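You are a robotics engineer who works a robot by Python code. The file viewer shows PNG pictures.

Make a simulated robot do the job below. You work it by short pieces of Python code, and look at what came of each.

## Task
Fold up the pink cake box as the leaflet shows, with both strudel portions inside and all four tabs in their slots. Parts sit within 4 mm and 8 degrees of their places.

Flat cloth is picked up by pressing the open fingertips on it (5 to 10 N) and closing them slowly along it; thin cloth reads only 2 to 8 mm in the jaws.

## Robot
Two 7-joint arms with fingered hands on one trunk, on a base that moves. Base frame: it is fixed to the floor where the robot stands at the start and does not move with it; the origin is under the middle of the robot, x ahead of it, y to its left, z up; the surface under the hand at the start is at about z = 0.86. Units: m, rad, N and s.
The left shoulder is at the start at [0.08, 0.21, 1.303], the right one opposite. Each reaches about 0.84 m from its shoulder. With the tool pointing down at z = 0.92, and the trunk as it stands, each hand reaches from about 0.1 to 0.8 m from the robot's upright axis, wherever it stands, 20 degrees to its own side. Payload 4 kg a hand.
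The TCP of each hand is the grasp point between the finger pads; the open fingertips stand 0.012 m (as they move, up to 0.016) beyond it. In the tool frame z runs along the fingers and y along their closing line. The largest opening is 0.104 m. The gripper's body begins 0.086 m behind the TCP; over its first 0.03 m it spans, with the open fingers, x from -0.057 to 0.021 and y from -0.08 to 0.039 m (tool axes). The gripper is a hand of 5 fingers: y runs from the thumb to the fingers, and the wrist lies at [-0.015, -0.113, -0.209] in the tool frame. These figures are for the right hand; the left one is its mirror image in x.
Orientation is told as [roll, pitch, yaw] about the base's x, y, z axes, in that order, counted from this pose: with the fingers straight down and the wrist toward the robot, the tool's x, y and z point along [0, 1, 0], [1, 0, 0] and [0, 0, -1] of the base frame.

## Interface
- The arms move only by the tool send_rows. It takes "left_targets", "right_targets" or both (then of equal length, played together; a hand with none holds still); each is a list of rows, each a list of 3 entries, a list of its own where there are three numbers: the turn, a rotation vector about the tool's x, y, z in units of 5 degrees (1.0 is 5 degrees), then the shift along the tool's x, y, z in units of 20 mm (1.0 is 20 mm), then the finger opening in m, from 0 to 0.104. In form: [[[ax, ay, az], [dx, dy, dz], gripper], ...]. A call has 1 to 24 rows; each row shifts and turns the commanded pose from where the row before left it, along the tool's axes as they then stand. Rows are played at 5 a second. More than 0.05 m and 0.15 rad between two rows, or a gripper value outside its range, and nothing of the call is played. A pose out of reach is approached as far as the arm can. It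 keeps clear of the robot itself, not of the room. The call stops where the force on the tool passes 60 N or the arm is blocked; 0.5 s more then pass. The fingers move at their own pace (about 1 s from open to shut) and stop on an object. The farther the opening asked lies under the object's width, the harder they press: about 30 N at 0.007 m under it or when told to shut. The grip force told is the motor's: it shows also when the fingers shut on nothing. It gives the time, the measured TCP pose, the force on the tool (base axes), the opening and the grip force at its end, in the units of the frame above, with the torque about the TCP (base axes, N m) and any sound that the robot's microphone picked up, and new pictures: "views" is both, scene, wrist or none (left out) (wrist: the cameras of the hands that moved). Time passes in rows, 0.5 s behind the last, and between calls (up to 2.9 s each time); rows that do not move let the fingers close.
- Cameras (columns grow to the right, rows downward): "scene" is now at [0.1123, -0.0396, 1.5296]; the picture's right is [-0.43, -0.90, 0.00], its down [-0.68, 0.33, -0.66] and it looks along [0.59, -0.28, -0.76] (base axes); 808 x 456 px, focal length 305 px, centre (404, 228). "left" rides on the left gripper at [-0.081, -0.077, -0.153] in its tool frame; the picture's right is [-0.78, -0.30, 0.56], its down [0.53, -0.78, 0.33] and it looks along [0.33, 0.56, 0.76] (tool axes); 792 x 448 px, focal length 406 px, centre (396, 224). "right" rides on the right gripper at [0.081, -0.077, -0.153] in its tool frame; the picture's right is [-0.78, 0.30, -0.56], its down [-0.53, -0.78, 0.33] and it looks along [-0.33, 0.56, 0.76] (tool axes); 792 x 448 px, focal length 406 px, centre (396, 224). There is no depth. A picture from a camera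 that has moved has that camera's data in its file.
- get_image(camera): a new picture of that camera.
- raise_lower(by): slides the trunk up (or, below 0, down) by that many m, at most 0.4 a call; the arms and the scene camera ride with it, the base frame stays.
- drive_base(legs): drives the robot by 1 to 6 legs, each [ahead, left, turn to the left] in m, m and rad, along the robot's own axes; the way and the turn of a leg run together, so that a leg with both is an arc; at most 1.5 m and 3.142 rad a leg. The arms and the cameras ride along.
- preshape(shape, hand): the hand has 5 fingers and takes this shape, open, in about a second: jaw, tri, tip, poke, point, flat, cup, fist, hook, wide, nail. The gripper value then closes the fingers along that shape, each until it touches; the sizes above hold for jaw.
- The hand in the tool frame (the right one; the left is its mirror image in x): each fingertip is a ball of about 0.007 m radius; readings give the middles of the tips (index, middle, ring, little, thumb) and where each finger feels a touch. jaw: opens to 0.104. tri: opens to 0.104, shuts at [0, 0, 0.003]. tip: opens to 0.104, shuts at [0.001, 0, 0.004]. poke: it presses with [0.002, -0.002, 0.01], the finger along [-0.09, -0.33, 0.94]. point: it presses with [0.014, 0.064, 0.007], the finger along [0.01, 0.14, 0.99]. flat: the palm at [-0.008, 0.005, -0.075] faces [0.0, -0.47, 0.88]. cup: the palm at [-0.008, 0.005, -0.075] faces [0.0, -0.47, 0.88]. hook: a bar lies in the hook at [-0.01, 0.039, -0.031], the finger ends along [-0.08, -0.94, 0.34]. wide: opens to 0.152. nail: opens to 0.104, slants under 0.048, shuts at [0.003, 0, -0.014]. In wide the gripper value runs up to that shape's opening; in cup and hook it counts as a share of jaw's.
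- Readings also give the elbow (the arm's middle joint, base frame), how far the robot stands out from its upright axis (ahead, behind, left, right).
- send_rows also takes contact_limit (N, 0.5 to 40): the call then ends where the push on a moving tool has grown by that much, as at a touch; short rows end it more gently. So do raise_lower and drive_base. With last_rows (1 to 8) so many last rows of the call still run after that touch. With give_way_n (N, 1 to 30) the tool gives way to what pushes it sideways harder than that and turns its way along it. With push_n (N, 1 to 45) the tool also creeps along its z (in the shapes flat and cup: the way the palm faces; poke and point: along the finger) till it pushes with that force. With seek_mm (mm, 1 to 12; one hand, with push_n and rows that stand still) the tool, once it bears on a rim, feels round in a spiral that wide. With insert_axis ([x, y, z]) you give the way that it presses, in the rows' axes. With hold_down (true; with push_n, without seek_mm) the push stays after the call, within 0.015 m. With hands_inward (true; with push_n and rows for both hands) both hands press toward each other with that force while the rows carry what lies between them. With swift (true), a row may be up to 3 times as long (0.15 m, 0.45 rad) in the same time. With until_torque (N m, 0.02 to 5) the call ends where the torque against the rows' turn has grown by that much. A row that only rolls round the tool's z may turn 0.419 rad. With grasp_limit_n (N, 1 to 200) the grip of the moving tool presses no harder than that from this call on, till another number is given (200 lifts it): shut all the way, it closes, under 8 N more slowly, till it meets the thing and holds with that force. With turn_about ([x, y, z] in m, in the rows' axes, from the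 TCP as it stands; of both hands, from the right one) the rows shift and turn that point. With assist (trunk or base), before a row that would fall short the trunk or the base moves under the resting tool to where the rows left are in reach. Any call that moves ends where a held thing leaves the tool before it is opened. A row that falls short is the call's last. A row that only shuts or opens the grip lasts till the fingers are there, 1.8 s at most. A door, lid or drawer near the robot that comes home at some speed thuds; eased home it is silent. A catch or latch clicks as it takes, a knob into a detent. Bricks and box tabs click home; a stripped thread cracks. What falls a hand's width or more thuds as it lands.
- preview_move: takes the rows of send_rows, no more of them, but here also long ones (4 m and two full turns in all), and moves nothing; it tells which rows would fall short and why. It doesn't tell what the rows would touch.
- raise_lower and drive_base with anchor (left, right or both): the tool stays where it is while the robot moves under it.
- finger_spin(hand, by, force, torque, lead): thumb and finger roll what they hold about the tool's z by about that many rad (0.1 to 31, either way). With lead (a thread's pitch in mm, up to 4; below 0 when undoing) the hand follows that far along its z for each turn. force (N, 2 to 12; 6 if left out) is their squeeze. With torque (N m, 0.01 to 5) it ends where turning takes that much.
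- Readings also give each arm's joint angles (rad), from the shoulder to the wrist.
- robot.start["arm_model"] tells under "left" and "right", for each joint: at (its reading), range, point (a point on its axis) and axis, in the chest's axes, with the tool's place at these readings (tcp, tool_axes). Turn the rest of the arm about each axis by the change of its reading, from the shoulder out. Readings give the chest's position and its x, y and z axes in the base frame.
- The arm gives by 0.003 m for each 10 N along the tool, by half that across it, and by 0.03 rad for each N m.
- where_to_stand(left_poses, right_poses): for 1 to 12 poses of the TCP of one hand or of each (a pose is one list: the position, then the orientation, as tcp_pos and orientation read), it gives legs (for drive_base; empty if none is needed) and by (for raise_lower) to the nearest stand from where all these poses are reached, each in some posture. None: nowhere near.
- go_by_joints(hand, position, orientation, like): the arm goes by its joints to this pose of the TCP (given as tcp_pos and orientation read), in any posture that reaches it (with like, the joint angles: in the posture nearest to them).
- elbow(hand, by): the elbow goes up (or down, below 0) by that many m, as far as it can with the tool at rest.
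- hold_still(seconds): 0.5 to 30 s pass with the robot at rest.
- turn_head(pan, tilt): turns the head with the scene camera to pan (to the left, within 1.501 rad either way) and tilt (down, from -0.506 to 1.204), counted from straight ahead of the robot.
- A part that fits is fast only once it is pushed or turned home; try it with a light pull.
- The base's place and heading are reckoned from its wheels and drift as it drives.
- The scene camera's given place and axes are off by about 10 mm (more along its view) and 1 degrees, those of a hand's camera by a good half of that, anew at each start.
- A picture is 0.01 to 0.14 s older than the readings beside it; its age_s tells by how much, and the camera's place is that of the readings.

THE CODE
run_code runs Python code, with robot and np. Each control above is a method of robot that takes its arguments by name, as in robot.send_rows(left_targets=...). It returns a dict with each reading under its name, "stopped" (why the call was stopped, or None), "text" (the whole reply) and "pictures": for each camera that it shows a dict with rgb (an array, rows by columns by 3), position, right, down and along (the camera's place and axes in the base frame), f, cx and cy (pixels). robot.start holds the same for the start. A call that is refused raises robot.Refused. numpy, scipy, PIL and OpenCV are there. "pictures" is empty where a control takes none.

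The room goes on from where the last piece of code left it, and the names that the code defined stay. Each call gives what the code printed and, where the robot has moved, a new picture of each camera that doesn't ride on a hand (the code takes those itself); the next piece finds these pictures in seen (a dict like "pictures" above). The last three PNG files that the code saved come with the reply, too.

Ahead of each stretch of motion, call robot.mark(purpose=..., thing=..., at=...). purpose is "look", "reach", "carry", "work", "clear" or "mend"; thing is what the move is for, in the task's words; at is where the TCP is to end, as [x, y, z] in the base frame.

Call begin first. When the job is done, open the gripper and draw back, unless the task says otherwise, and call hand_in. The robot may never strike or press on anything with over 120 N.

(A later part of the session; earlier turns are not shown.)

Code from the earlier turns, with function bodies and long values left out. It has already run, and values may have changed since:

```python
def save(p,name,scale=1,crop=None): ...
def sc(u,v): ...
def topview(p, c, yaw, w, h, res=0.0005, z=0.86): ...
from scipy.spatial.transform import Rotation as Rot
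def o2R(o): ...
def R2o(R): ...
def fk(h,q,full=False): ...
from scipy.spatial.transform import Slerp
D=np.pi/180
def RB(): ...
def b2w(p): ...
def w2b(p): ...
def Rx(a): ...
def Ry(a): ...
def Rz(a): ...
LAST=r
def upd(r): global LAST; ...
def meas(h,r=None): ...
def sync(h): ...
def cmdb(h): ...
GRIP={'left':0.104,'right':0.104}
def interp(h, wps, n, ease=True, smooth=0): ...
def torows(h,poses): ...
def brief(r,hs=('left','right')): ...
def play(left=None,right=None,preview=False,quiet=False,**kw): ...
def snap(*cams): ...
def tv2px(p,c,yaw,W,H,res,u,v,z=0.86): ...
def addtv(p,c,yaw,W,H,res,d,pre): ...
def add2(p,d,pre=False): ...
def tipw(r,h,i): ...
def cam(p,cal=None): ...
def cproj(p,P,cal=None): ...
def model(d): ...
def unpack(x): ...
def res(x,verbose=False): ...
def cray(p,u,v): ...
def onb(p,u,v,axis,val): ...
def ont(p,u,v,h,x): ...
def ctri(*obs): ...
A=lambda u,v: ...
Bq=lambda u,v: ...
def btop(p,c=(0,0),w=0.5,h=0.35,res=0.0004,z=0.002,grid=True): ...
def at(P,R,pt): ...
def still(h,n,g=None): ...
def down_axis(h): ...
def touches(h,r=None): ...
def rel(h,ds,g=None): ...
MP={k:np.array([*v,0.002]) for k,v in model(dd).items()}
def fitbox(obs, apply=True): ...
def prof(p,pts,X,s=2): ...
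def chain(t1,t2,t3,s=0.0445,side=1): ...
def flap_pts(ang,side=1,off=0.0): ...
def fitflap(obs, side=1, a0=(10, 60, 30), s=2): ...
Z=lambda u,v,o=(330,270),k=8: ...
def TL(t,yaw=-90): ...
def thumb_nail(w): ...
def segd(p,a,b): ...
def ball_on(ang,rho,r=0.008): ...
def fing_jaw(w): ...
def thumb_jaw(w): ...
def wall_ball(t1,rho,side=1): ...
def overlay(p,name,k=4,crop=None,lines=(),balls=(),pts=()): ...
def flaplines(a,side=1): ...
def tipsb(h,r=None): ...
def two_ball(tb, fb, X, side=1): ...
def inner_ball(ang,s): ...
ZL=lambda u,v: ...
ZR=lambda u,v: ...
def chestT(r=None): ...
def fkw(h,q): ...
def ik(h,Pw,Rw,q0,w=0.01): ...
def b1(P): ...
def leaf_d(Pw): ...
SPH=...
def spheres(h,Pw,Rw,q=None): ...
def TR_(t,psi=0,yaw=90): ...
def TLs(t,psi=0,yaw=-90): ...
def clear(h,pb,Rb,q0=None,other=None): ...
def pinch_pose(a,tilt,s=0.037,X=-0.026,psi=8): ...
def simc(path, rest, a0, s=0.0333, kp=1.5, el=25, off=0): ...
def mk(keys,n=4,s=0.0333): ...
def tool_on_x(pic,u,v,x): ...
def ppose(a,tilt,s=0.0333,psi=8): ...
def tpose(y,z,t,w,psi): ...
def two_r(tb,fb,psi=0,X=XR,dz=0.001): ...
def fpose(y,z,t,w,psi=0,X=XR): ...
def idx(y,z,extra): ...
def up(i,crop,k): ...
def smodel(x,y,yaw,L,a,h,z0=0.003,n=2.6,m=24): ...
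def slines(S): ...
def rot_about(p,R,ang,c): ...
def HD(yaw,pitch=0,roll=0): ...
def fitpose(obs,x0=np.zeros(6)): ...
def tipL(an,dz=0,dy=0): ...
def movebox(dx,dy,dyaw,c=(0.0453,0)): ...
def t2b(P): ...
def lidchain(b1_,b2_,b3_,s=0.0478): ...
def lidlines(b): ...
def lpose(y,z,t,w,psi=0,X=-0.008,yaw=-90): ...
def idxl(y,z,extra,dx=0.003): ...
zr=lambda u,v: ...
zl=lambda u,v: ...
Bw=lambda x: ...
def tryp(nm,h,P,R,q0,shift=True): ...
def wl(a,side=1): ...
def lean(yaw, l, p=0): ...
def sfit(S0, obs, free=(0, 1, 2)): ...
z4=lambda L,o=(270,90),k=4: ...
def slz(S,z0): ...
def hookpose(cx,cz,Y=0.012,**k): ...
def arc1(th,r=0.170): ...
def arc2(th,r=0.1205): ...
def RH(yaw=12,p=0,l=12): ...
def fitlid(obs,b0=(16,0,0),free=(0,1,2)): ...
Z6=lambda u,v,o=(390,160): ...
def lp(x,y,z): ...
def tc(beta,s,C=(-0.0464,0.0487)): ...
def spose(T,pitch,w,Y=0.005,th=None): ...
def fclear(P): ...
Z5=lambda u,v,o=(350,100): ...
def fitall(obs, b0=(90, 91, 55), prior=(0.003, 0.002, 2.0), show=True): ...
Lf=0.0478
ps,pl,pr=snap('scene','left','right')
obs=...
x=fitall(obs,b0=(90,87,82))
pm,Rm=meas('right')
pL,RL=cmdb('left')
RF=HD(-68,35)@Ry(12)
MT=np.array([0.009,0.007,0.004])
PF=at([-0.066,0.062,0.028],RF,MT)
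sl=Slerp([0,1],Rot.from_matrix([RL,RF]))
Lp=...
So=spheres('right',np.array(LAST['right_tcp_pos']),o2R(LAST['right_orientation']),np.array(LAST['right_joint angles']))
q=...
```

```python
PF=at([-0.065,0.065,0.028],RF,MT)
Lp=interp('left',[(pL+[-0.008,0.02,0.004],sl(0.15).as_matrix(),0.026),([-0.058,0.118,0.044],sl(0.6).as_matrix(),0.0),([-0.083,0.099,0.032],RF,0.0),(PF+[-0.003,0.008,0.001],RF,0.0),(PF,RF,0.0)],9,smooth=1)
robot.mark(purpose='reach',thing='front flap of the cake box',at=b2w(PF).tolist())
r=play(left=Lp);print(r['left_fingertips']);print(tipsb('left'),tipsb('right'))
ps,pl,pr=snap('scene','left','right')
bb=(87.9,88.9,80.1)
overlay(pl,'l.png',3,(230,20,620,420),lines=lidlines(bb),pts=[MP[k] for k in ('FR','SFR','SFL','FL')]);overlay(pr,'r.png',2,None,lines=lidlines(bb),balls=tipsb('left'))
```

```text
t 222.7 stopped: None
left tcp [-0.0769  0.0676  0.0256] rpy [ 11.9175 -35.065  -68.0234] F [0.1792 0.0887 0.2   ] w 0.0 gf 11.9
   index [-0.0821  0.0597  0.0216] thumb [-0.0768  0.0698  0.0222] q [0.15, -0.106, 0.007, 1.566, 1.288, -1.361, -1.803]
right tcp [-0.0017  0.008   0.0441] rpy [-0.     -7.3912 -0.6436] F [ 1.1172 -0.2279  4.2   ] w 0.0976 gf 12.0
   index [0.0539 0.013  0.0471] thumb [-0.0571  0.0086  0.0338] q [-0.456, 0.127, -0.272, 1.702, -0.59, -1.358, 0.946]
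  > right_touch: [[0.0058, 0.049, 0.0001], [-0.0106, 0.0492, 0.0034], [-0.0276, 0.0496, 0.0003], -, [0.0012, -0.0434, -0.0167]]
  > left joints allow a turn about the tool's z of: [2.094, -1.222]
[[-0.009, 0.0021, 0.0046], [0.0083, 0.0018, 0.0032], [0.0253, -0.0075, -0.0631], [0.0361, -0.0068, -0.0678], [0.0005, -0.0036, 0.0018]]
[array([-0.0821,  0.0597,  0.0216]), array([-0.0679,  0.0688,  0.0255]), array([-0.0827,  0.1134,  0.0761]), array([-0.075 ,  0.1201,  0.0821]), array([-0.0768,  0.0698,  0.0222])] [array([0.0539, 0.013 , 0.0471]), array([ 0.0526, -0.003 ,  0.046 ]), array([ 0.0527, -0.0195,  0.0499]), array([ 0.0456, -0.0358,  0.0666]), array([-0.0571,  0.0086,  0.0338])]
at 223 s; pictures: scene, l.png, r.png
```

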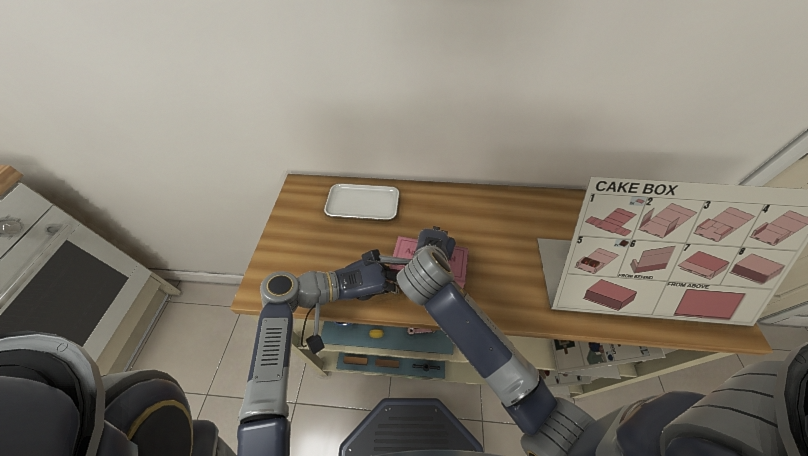

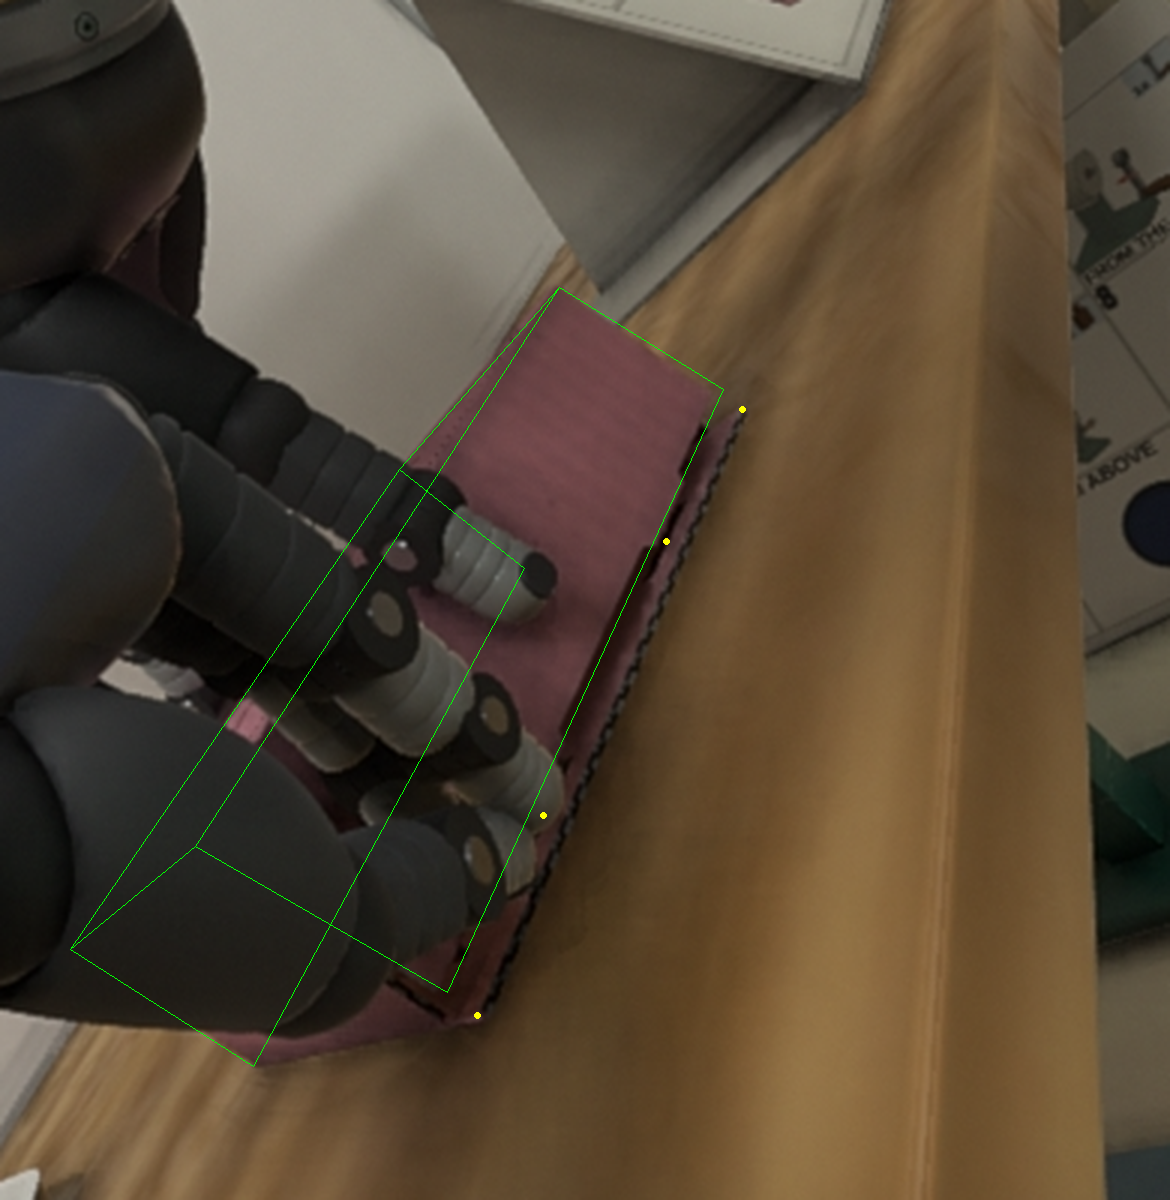

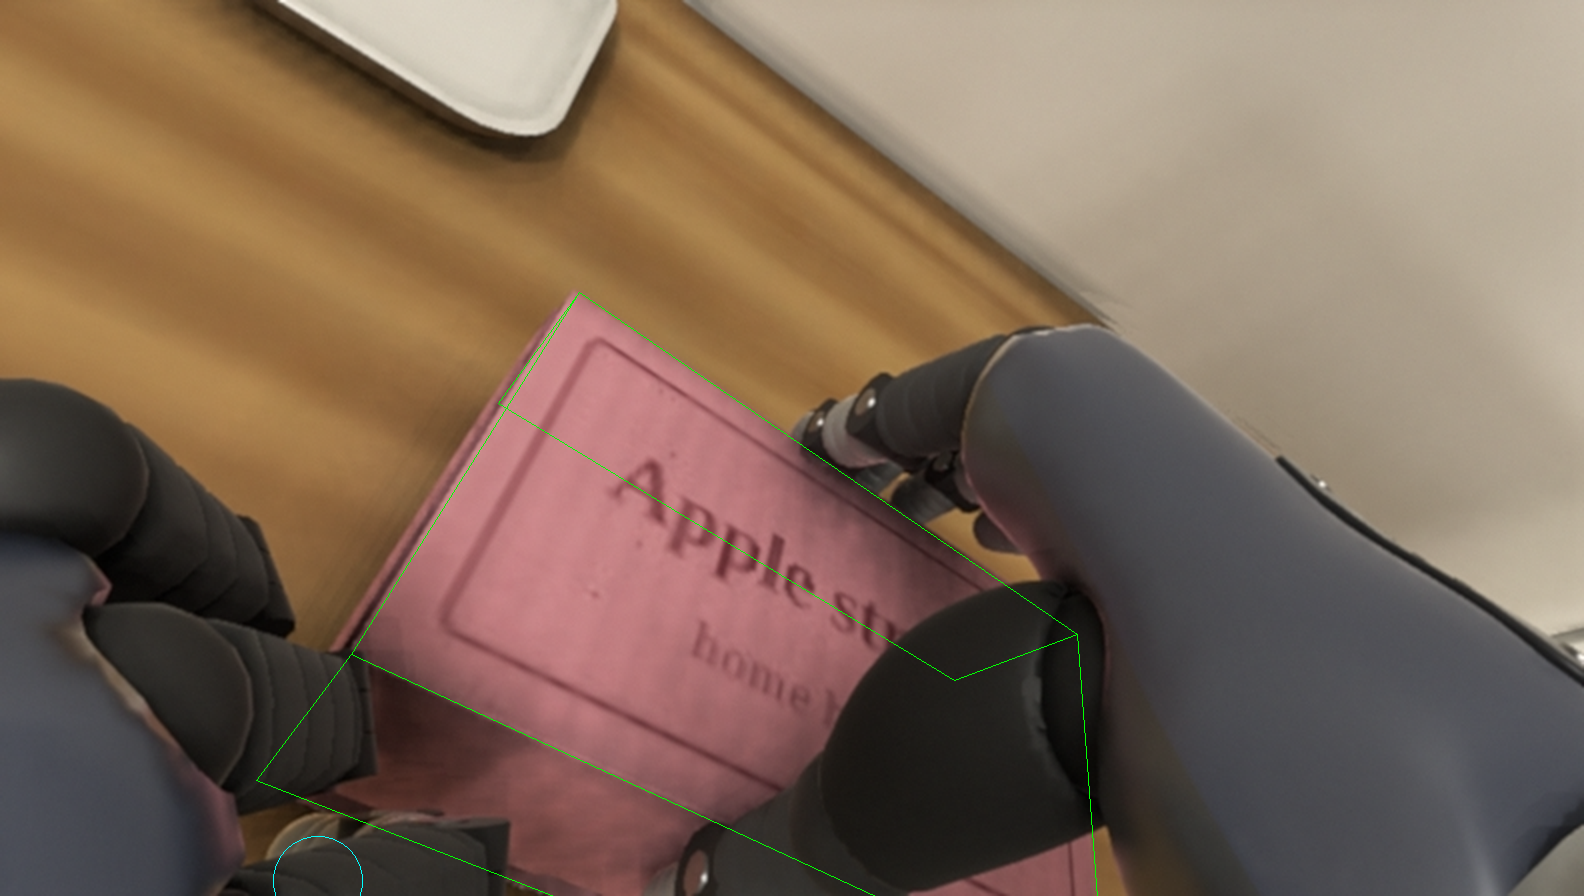

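```python
robot.mark(purpose='work',thing='front flap of the cake box',at=b2w(PF+[0.016,0,0]).tolist())
r=play(left=rel('left',[[0.005,-0.001,0],[0.004,-0.001,0],[0.003,0,0],[0.002,0,0],[0.002,0,0]]),contact_limit=8)
print(tipsb('left'),touches('left')[1],touches('right')[1])
ps,pl,pr=snap('scene','left','right')
bb=(88,88.8,92)
overlay(pl,'l.png',6,(340,90,520,380),lines=lidlines(bb),pts=[MP[k] for k in ('FR','SFR','SFL','FL')]);overlay(pr,'r.png',2,None,lines=lidlines(bb),balls=tipsb('left'))
```

```text
t 224.1 stopped: None
left tcp [-0.0614  0.0653  0.0276] rpy [ 11.8029 -35.065  -68.0234] F [-3.3515  0.6838 -1.    ] w 0.0 gf 12.5
   index [-0.0667  0.0574  0.0236] thumb [-0.0614  0.0675  0.0242] q [0.138, -0.061, -0.009, 1.529, 1.285, -1.34, -1.785]
right tcp [-0.0012  0.0077  0.0438] rpy [ 0.     -7.2766 -0.5863] F [3.3114 0.5238 2.6   ] w 0.098 gf 11.5
   index [0.0557 0.0128 0.0479] thumb [-0.0541  0.0095  0.0346] q [-0.454, 0.129, -0.271, 1.7, -0.588, -1.36, 0.946]
  > left_touch: [-, [0.0148, 0.0185, -0.0029], -, -, -]
  > right_touch: [[0.0066, 0.0506, -0.0013], [-0.0112, 0.0499, 0.0041], [-0.0275, 0.0503, 0.0004], -, [0.0015, -0.0423, -0.0173]]
  > left joints allow a turn about the tool's z of: [2.094, -1.396]
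[array([-0.0667,  0.0574,  0.0236]), array([-0.0524,  0.0673,  0.0274]), array([-0.0679,  0.1103,  0.0818]), array([-0.0593,  0.1179,  0.0882]), array([-0.0614,  0.0675,  0.0242])] [None, array([-0.0442,  0.0596,  0.043 ]), None, None, None] [array([0.0489, 0.0138, 0.0515]), array([ 0.0487, -0.004 ,  0.0461]), array([ 0.0485, -0.0203,  0.0498]), None, array([-0.0453,  0.0096,  0.0556])]
at 224 s; pictures: scene, l.png, r.png
```

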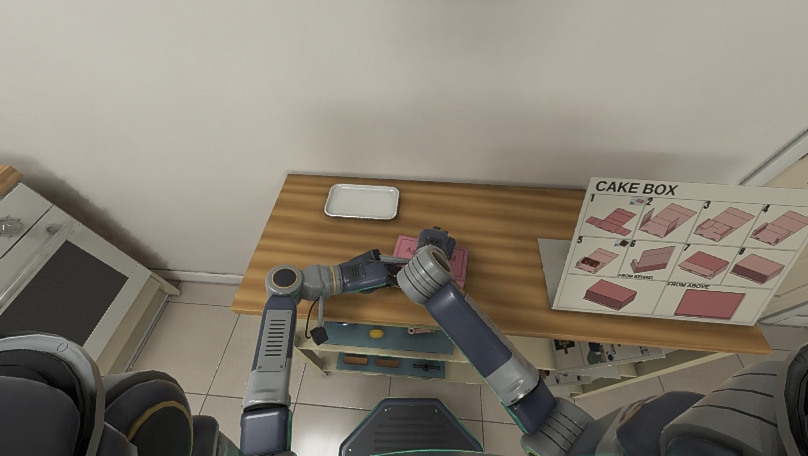

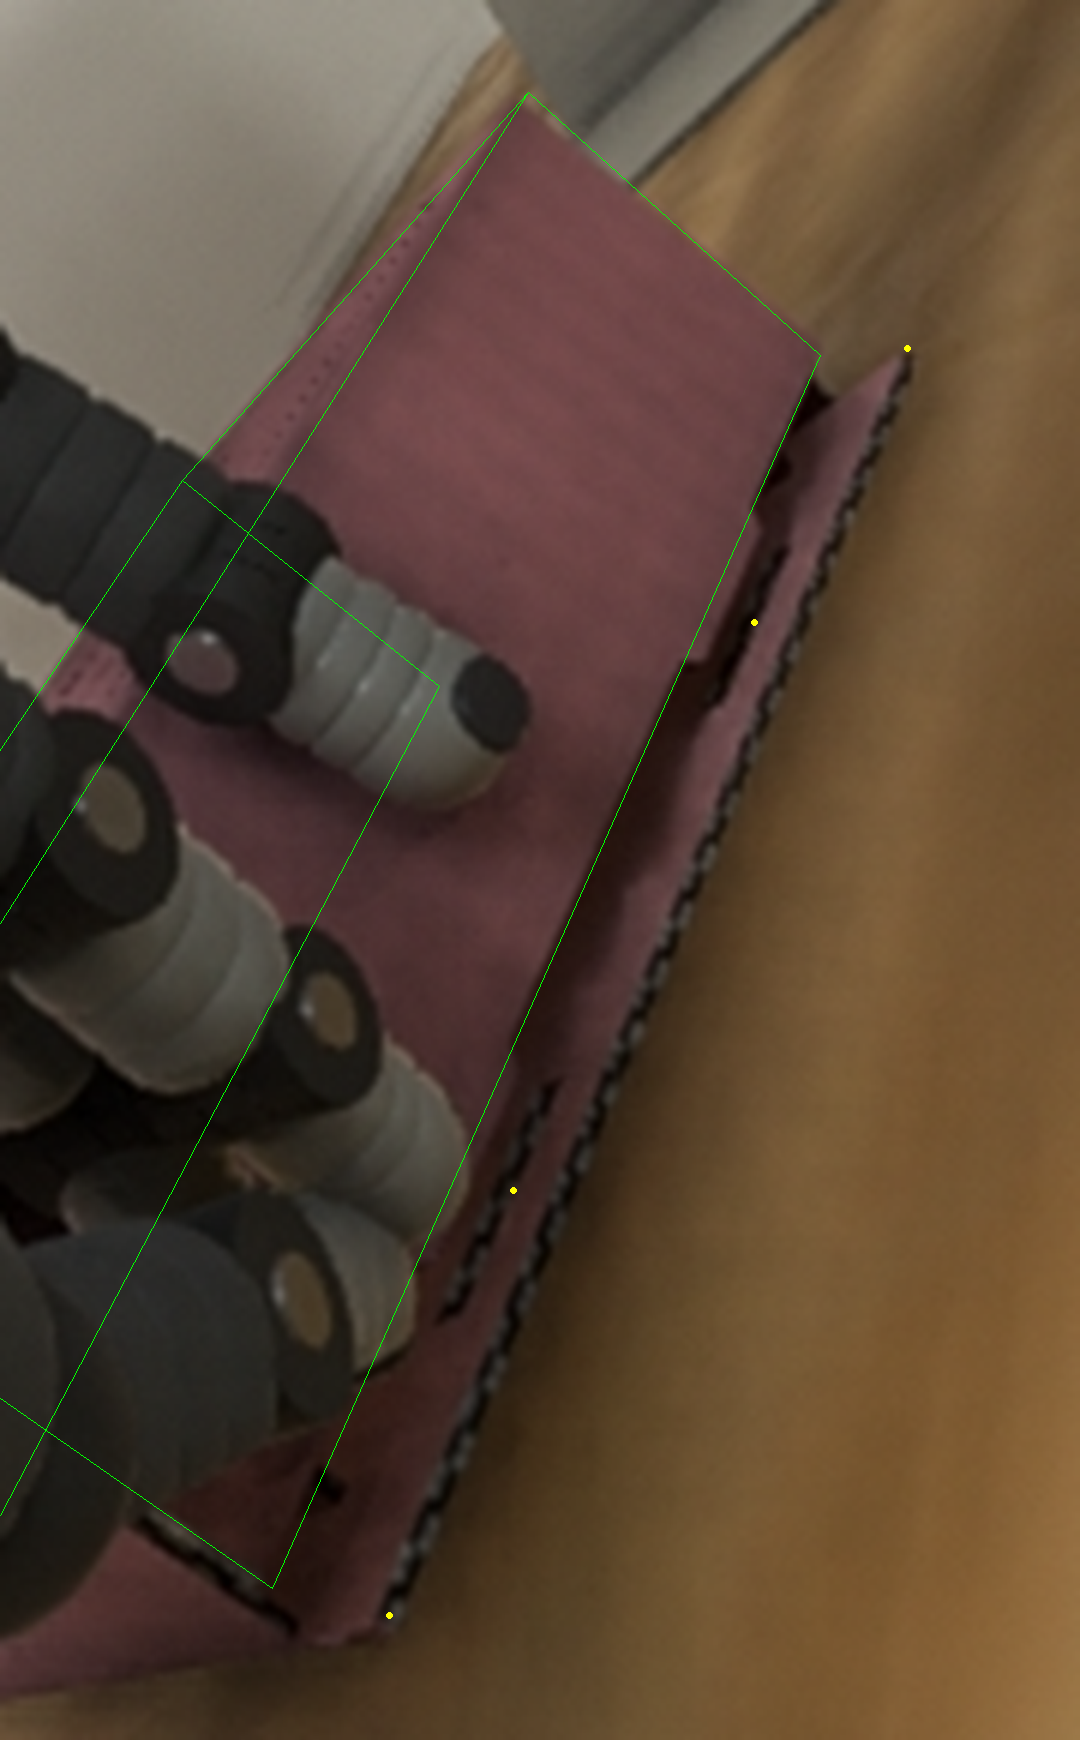

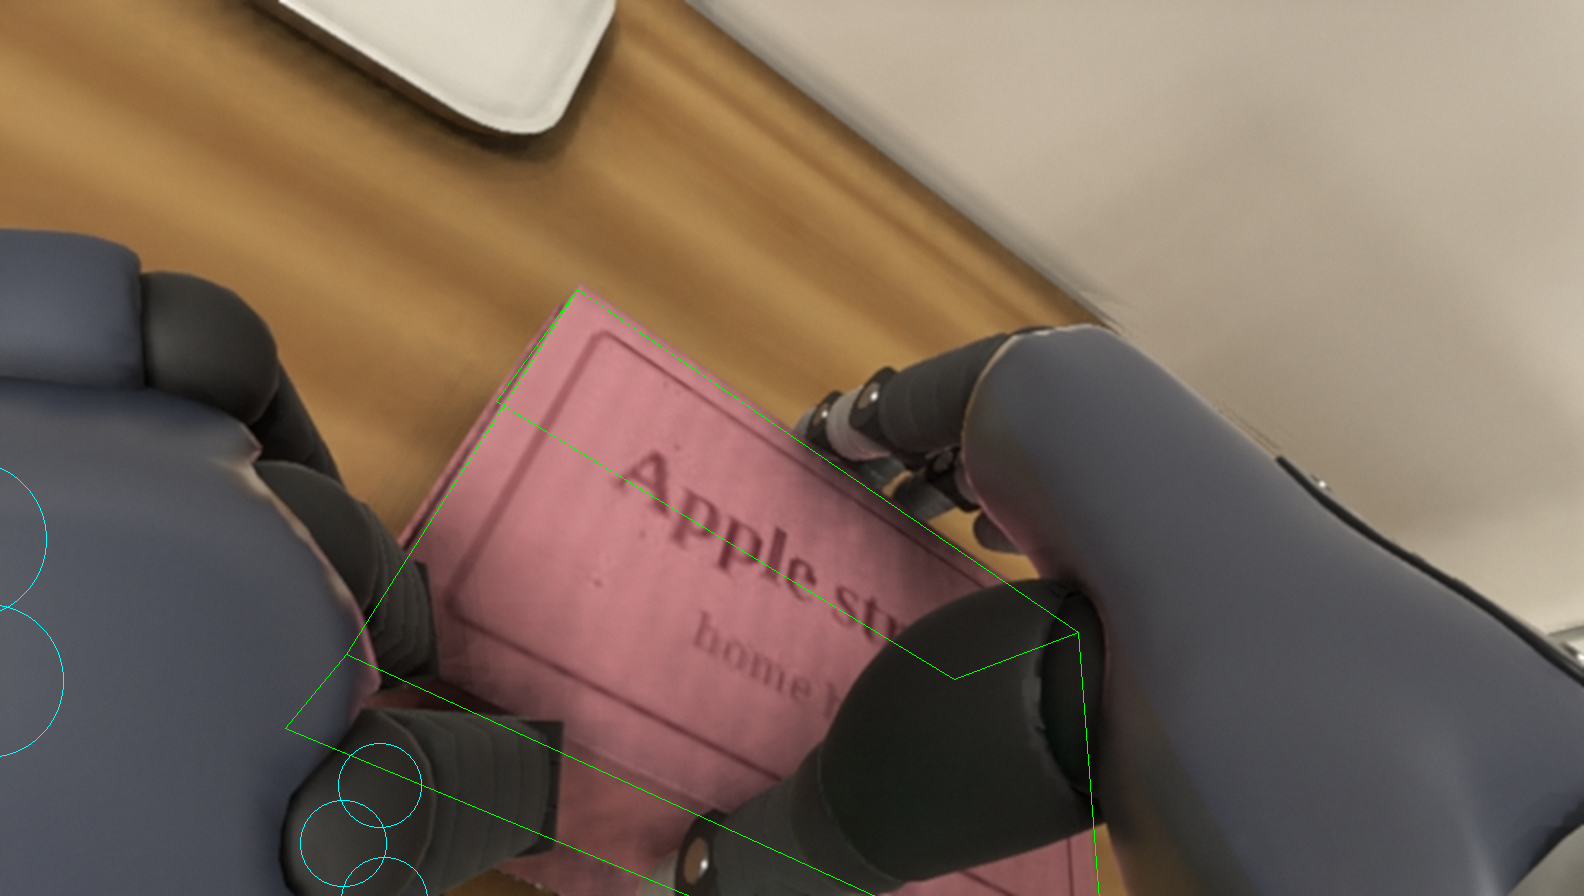

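```python
Z6=lambda u,v,o=(340,90):Z(u,v,o,6)
save(pl,'l.png',14,(440,135,510,225));save(pl,'l2.png',12,(350,255,450,375))
obs=[(pl,'FL',*Z6(388,1618)),(pl,'FR',*Z6(905,352)),(pl,'SFR',*Z6(747,630)),(pl,'SFL',*Z6(499,1200)),(pl,'LRF',*Z6(297,1630)),(pl,(2,-0.0841,Lf),*Z6(520,103)),(pl,(3,-0.0841,Lf),*Z6(820,362)),(pl,(3,-0.029,0.0498),*Z6(706,660)),(pl,(3,-0.051,0.0498),*Z6(760,528)),(pl,(3,0.029,0.0498),*Z6(516,1072)),(pr,(1,0.0841,Lf),581,288)]
x=fitall(obs,b0=(88,88.8,92));print('tab tip',lidchain(*x[3:6],s=0.0498)[3])
```

```text
box [ 0.0012 -0.0004] -0.2 angles [87.4 89.2 89.5] +- [0.9 1.  0.9] offs {'left': [0.0005, 0.0, -0.0003], 'right': [-0.0005, -0.0, -0.0004]}
 res [-1.8 -0.  -0.8  0.6  0.2 -0.2  1.3 -1.   1.2  0.5 -0.3 -0.5  0.4 -2.1
 -0.9  0.7 -0.4  1.4  1.   0.4  0.1 -0.1]
 chain [[0.0453, 0.001], [0.0476, 0.0504], [-0.044, 0.056], [-0.0473, 0.0083]]
tab tip [-0.0474  0.0063]
at 224 s; pictures: l.png, l2.png
```

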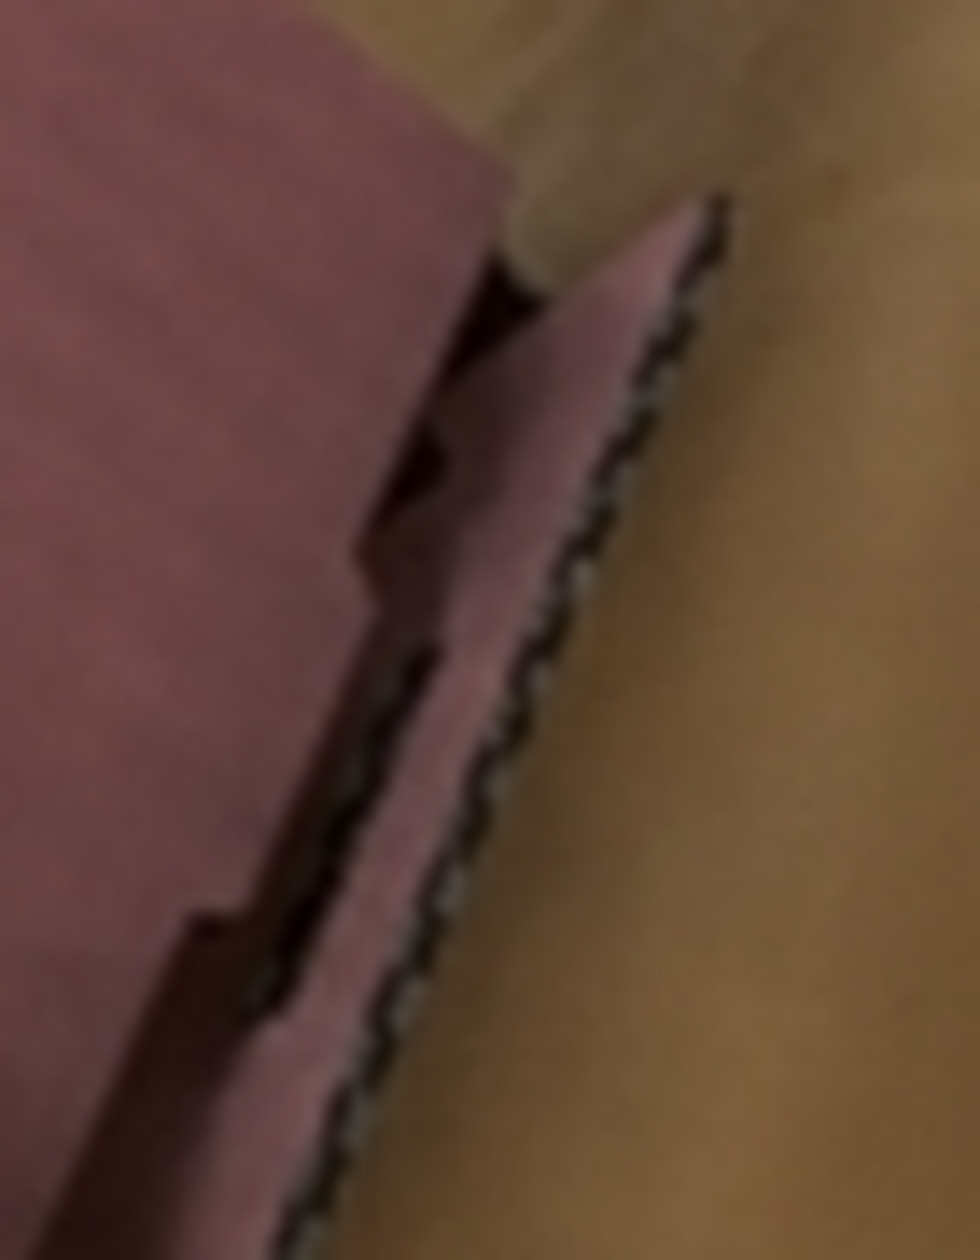

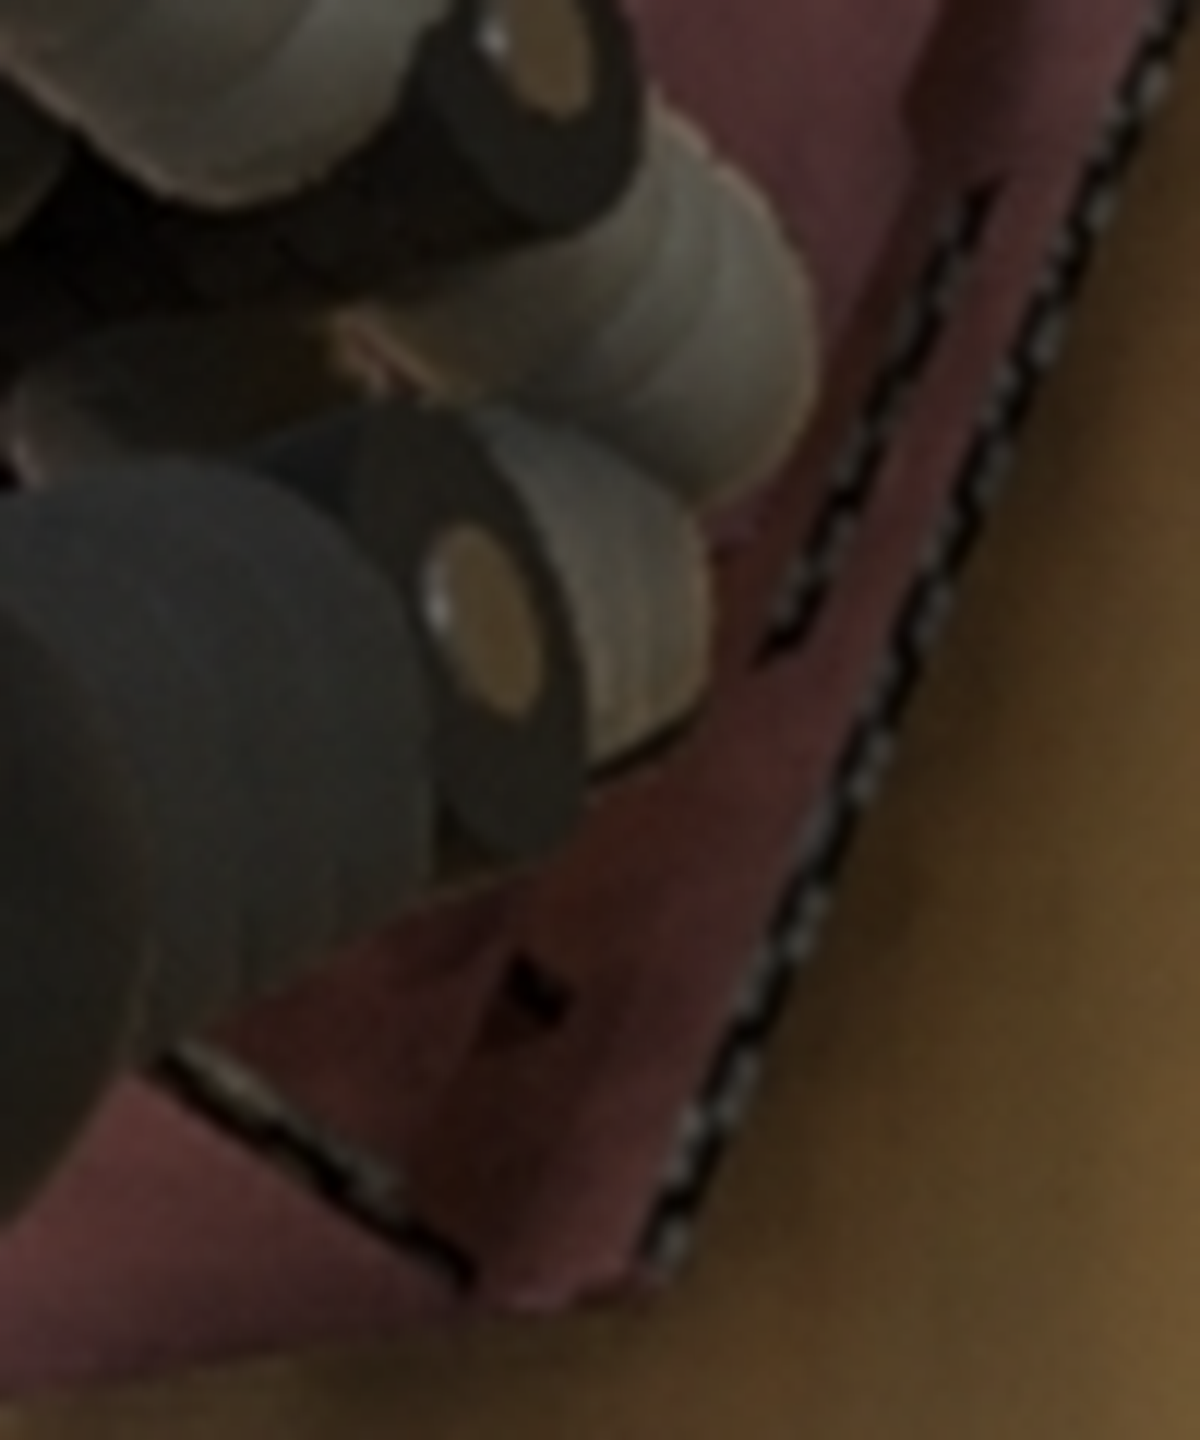

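```python
movebox(x[0],x[1],x[2],c=(0,0))
pR,RR=cmdb('right');pL,RL=cmdb('left');w0=GRIP['right']
tipL=pL+RL@np.array([0.0085,0.002,0.0035])
Rp=[];Lp=[]
for k,f in enumerate((0.15,0.45,0.72,0.9,1.0)):
    p,R=rot_about(pR,RR,-4.5*f,(0.047,0.050));Rp.append((p,R,w0))
    Rl=Ry(-4*min(1,f*2.2))@RL;t_=tipL+np.array([0.001*min(1,f*2.2),0,-0.0058*f]);Lp.append((at(t_,Rl,[0.0085,0.002,0.0035]),Rl,0.0))
ip=np.array([0.0015,-0.0423,-0.0173]);dip=np.array([0.0148,0.0185,-0.0029])
print(pR+RR@ip,Rp[-1][0]+Rp[-1][1]@ip,R2o(Rp[-1][1])/D)
print(pL+RL@dip,Lp[-1][0]+Lp[-1][1]@dip,tipL)
```

```text
[-0.0467  0.0075  0.0533] [-0.0466  0.0075  0.046 ] [  0.0272 -11.5999  -0.3441]
[-0.0446  0.0603  0.0411] [-0.0448  0.0603  0.0358] [-0.0526  0.067   0.0254]
at 224 s; pictures: none, as the robot has not moved
```

```python
robot.mark(purpose='work',thing='front tabs into their slots',at=b2w(Rp[-1][0]).tolist())
r=play(left=Lp,right=Rp)
print(tipsb('left'),touches('left')[1],touches('right')[1])
ps,pl,pr=snap('scene','left','right')
bb=(88,92.3,88)
overlay(pl,'l.png',6,(340,90,520,380),lines=lidlines(bb),pts=[MP[k] for k in ('FR','SFR','SFL','FL')]);save(pl,'l2.png',6,(340,90,520,380));overlay(pr,'r.png',1,None,lines=lidlines(bb))
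```

```text
t 225.5 stopped: None
left tcp [-0.0605  0.0653  0.0193] rpy [ 16.3866 -36.4401 -70.3695] F [-3.8011  0.2268 -0.4   ] w 0.0 gf 12.6
   index [-0.0655  0.0574  0.015 ] thumb [-0.0603  0.0675  0.0159] q [0.141, -0.075, -0.005, 1.491, 1.34, -1.316, -1.906]
right tcp [-0.0018  0.0068  0.0387] rpy [  0.     -11.4592  -0.5833] F [2.1923 1.2057 1.7   ] w 0.0949 gf 11.5
   index [0.0546 0.0119 0.047 ] thumb [-0.0532  0.0086  0.0247] q [-0.466, 0.089, -0.288, 1.689, -0.681, -1.297, 1.016]
  > left_touch: [-, [0.0148, 0.0176, -0.0032], -, -, -]
  > right_touch: [[0.0064, 0.0513, -0.0014], [-0.0099, 0.0499, 0.0037], [-0.0284, 0.0507, -0.0008], -, [0.0021, -0.0423, -0.0171]]
  > left joints allow a turn about the tool's z of: [1.92, -1.396]
  > right joints allow a turn about the tool's z of: [2.618, -4.363]
  > heard: click, click
[array([-0.0655,  0.0574,  0.015 ]), array([-0.0515,  0.0673,  0.0197]), array([-0.071 ,  0.1102,  0.0729]), array([-0.0629,  0.1178,  0.08  ]), array([-0.0603,  0.0675,  0.0159])] [None, array([-0.0447,  0.0605,  0.0356]), None, None, None] [array([0.0482, 0.0127, 0.0503]), array([ 0.0477, -0.0036,  0.045 ]), array([ 0.0474, -0.0221,  0.0496]), None, array([-0.0467,  0.0093,  0.0471])]
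at 225 s; pictures: scene, l.png, l2.png, r.png
```

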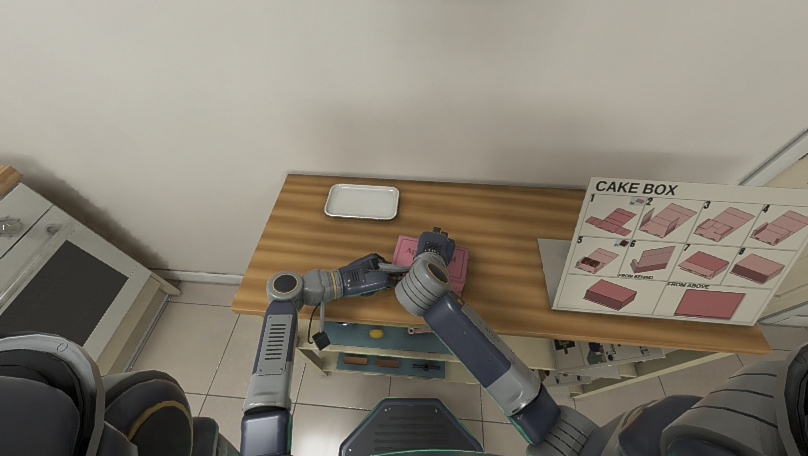

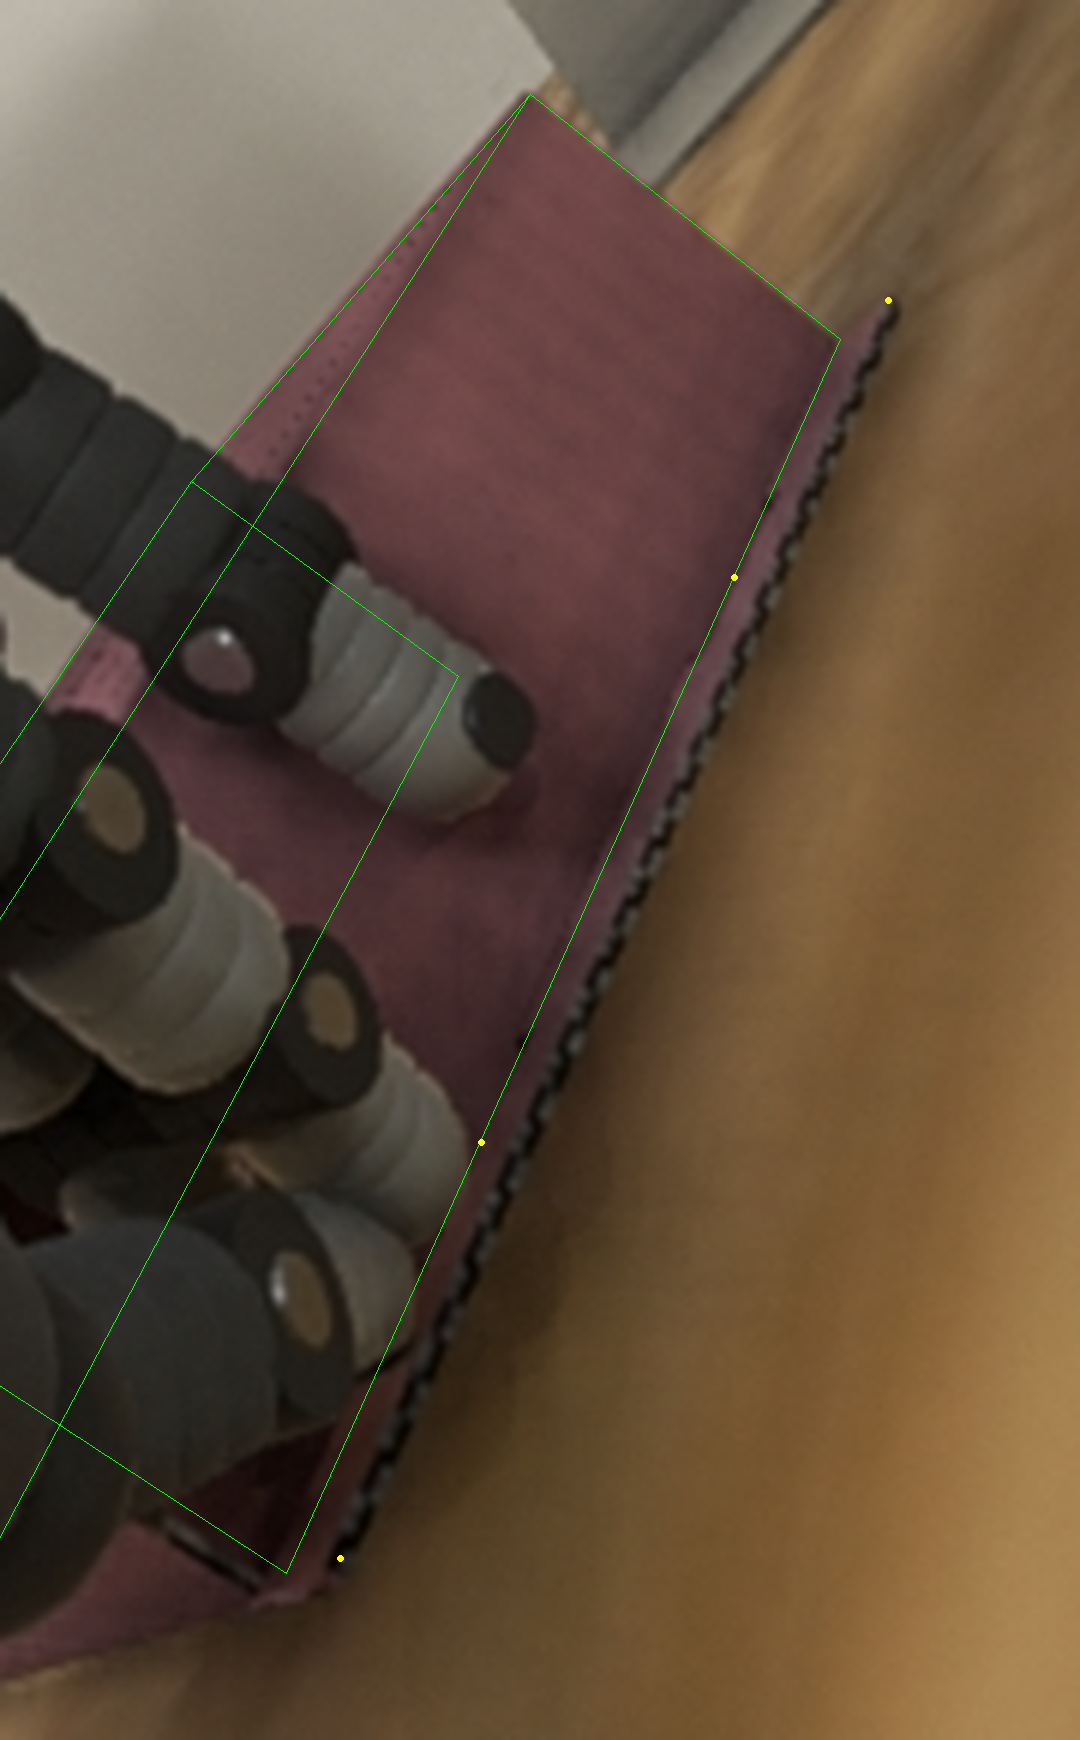

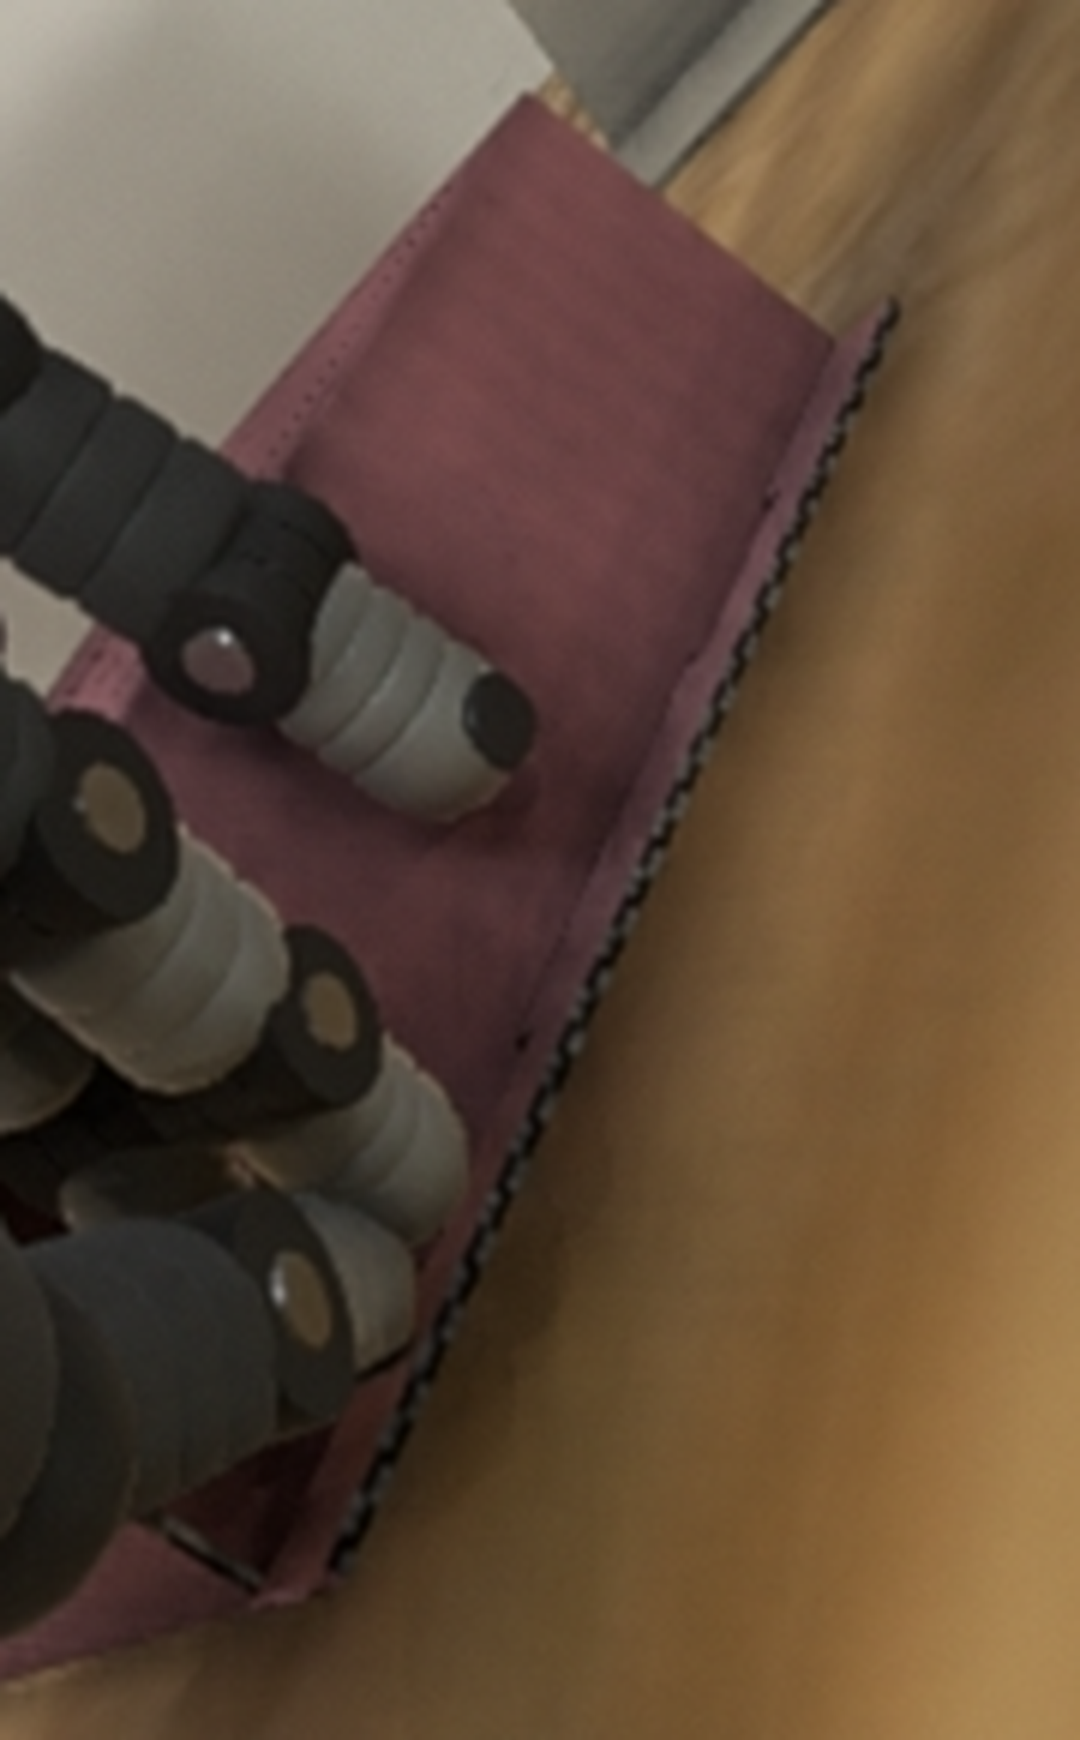

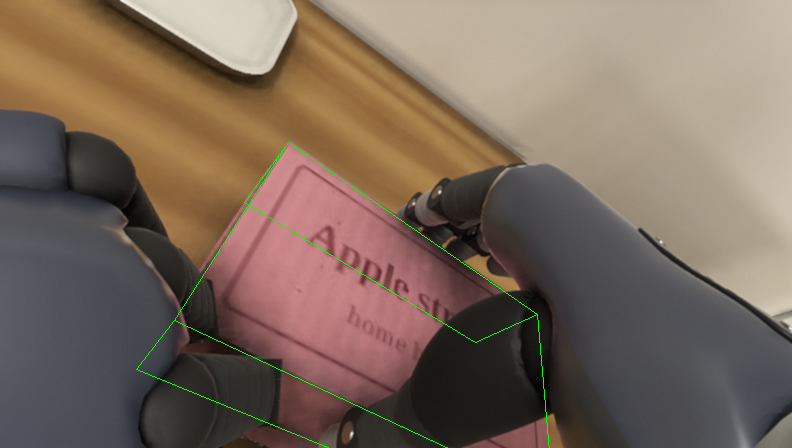

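```python
pL,RL=cmdb('left');RE=HD(-80,36)
sl=Slerp([0,1],Rot.from_matrix([RL,RE]))
Lp=interp('left',[(pL+[-0.018,0.004,0.004],RL,0.0),([-0.085,0.125,0.04],sl(0.4).as_matrix(),0.02),([-0.06,0.19,0.085],RE,0.06)],10,smooth=1)
Rp=still('right',3)+still('right',7,0.135)
So=spheres('right',np.array(LAST['right_tcp_pos']),o2R(LAST['right_orientation']),np.array(LAST['right_joint angles']))
q=None
for a in Lp:
    c=clear('left',a[0],a[1],q);q=c[0];print(a[0].round(3),'thumb',(a[0]+a[1]@thumb_jaw(a[2])).round(3),c[1:4],q)
    assert c[1]<0.003 and c[3]>0.005
robot.mark(purpose='clear',thing='cake box',at=b2w(Lp[-1][0]).tolist())
r=play(left=Lp,right=Rp)
ps,pl,pr=snap('scene','left','right')
save(pl,'l.png',2);save(pr,'r.png',2)
```

```text
[-0.071  0.07   0.022] thumb [-0.071  0.074  0.015] (np.float64(0.0), 'hands', np.float64(0.011)) [ 0.15 -0.1   0.01  1.51  1.34 -1.34 -1.91]
[-0.078  0.078  0.025] thumb [-0.079  0.083  0.018] (np.float64(0.0), 'hands', np.float64(0.013)) [ 0.16 -0.1   0.03  1.53  1.33 -1.39 -1.9 ]
[-0.081  0.092  0.03 ] thumb [-0.083  0.099  0.021] (np.float64(0.0), 'hands', np.float64(0.013)) [ 0.19 -0.05  0.06  1.51  1.31 -1.5  -1.87]
[-0.083  0.11   0.036] thumb [-0.085  0.119  0.025] (np.float64(0.0), 'hands', np.float64(0.019)) [ 0.22  0.01  0.09  1.47  1.28 -1.61 -1.84]
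[-0.082  0.127  0.043] thumb [-0.085  0.139  0.03 ] (np.float64(0.0), 'hands', np.float64(0.027)) [ 0.25  0.09  0.11  1.43  1.26 -1.71 -1.81]
[-0.078  0.142  0.052] thumb [-0.082  0.159  0.036] (np.float64(0.0), 'hands', np.float64(0.026)) [ 0.28  0.17  0.11  1.37  1.24 -1.81 -1.78]
[-0.073  0.157  0.062] thumb [-0.077  0.177  0.044] (np.float64(0.0), 'hands', np.float64(0.03)) [ 0.3   0.26  0.11  1.31  1.23 -1.88 -1.75]
[-0.068  0.17   0.071] thumb [-0.072  0.193  0.05 ] (np.float64(0.0), 'hands', np.float64(0.037)) [ 0.32  0.33  0.11  1.25  1.22 -1.94 -1.73]
[-0.064  0.181  0.079] thumb [-0.068  0.206  0.056] (np.float64(0.0), 'hands', np.float64(0.045)) [ 0.33  0.4   0.1   1.19  1.21 -1.99 -1.71]
[-0.06   0.19   0.085] thumb [-0.065  0.218  0.061] (np.float64(0.0), 'hands', np.float64(0.053)) [ 0.39  0.45  0.02  1.13  1.24 -2.01 -1.7 ]
t 228.4 stopped: None
left tcp [-0.0602  0.1888  0.0866] rpy [  0.1146 -35.9817 -80.0525] F [ 0.0889 -0.6262  0.4   ] w 0.0583 gf 0.0
   index [-0.0632  0.1557  0.1051] thumb [-0.0649  0.2174  0.0613] q [0.412, 0.443, -0.005, 1.154, 1.253, -2.009, -1.689]
right tcp [-0.0021  0.0067  0.0379] rpy [  0.     -11.6883  -0.4114] F [ 0.5813 -0.0452  0.9   ] w 0.1349 gf 0.1
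   index [0.0692 0.0126 0.0602] thumb [-0.0769  0.0075  0.03  ] q [-0.468, 0.08, -0.29, 1.691, -0.688, -1.286, 1.018]
  > left joints allow a turn about the tool's z of: [1.571, -2.967]
  > right joints allow a turn about the tool's z of: [2.618, -4.363]
at 228 s; pictures: scene, l.png, r.png
```

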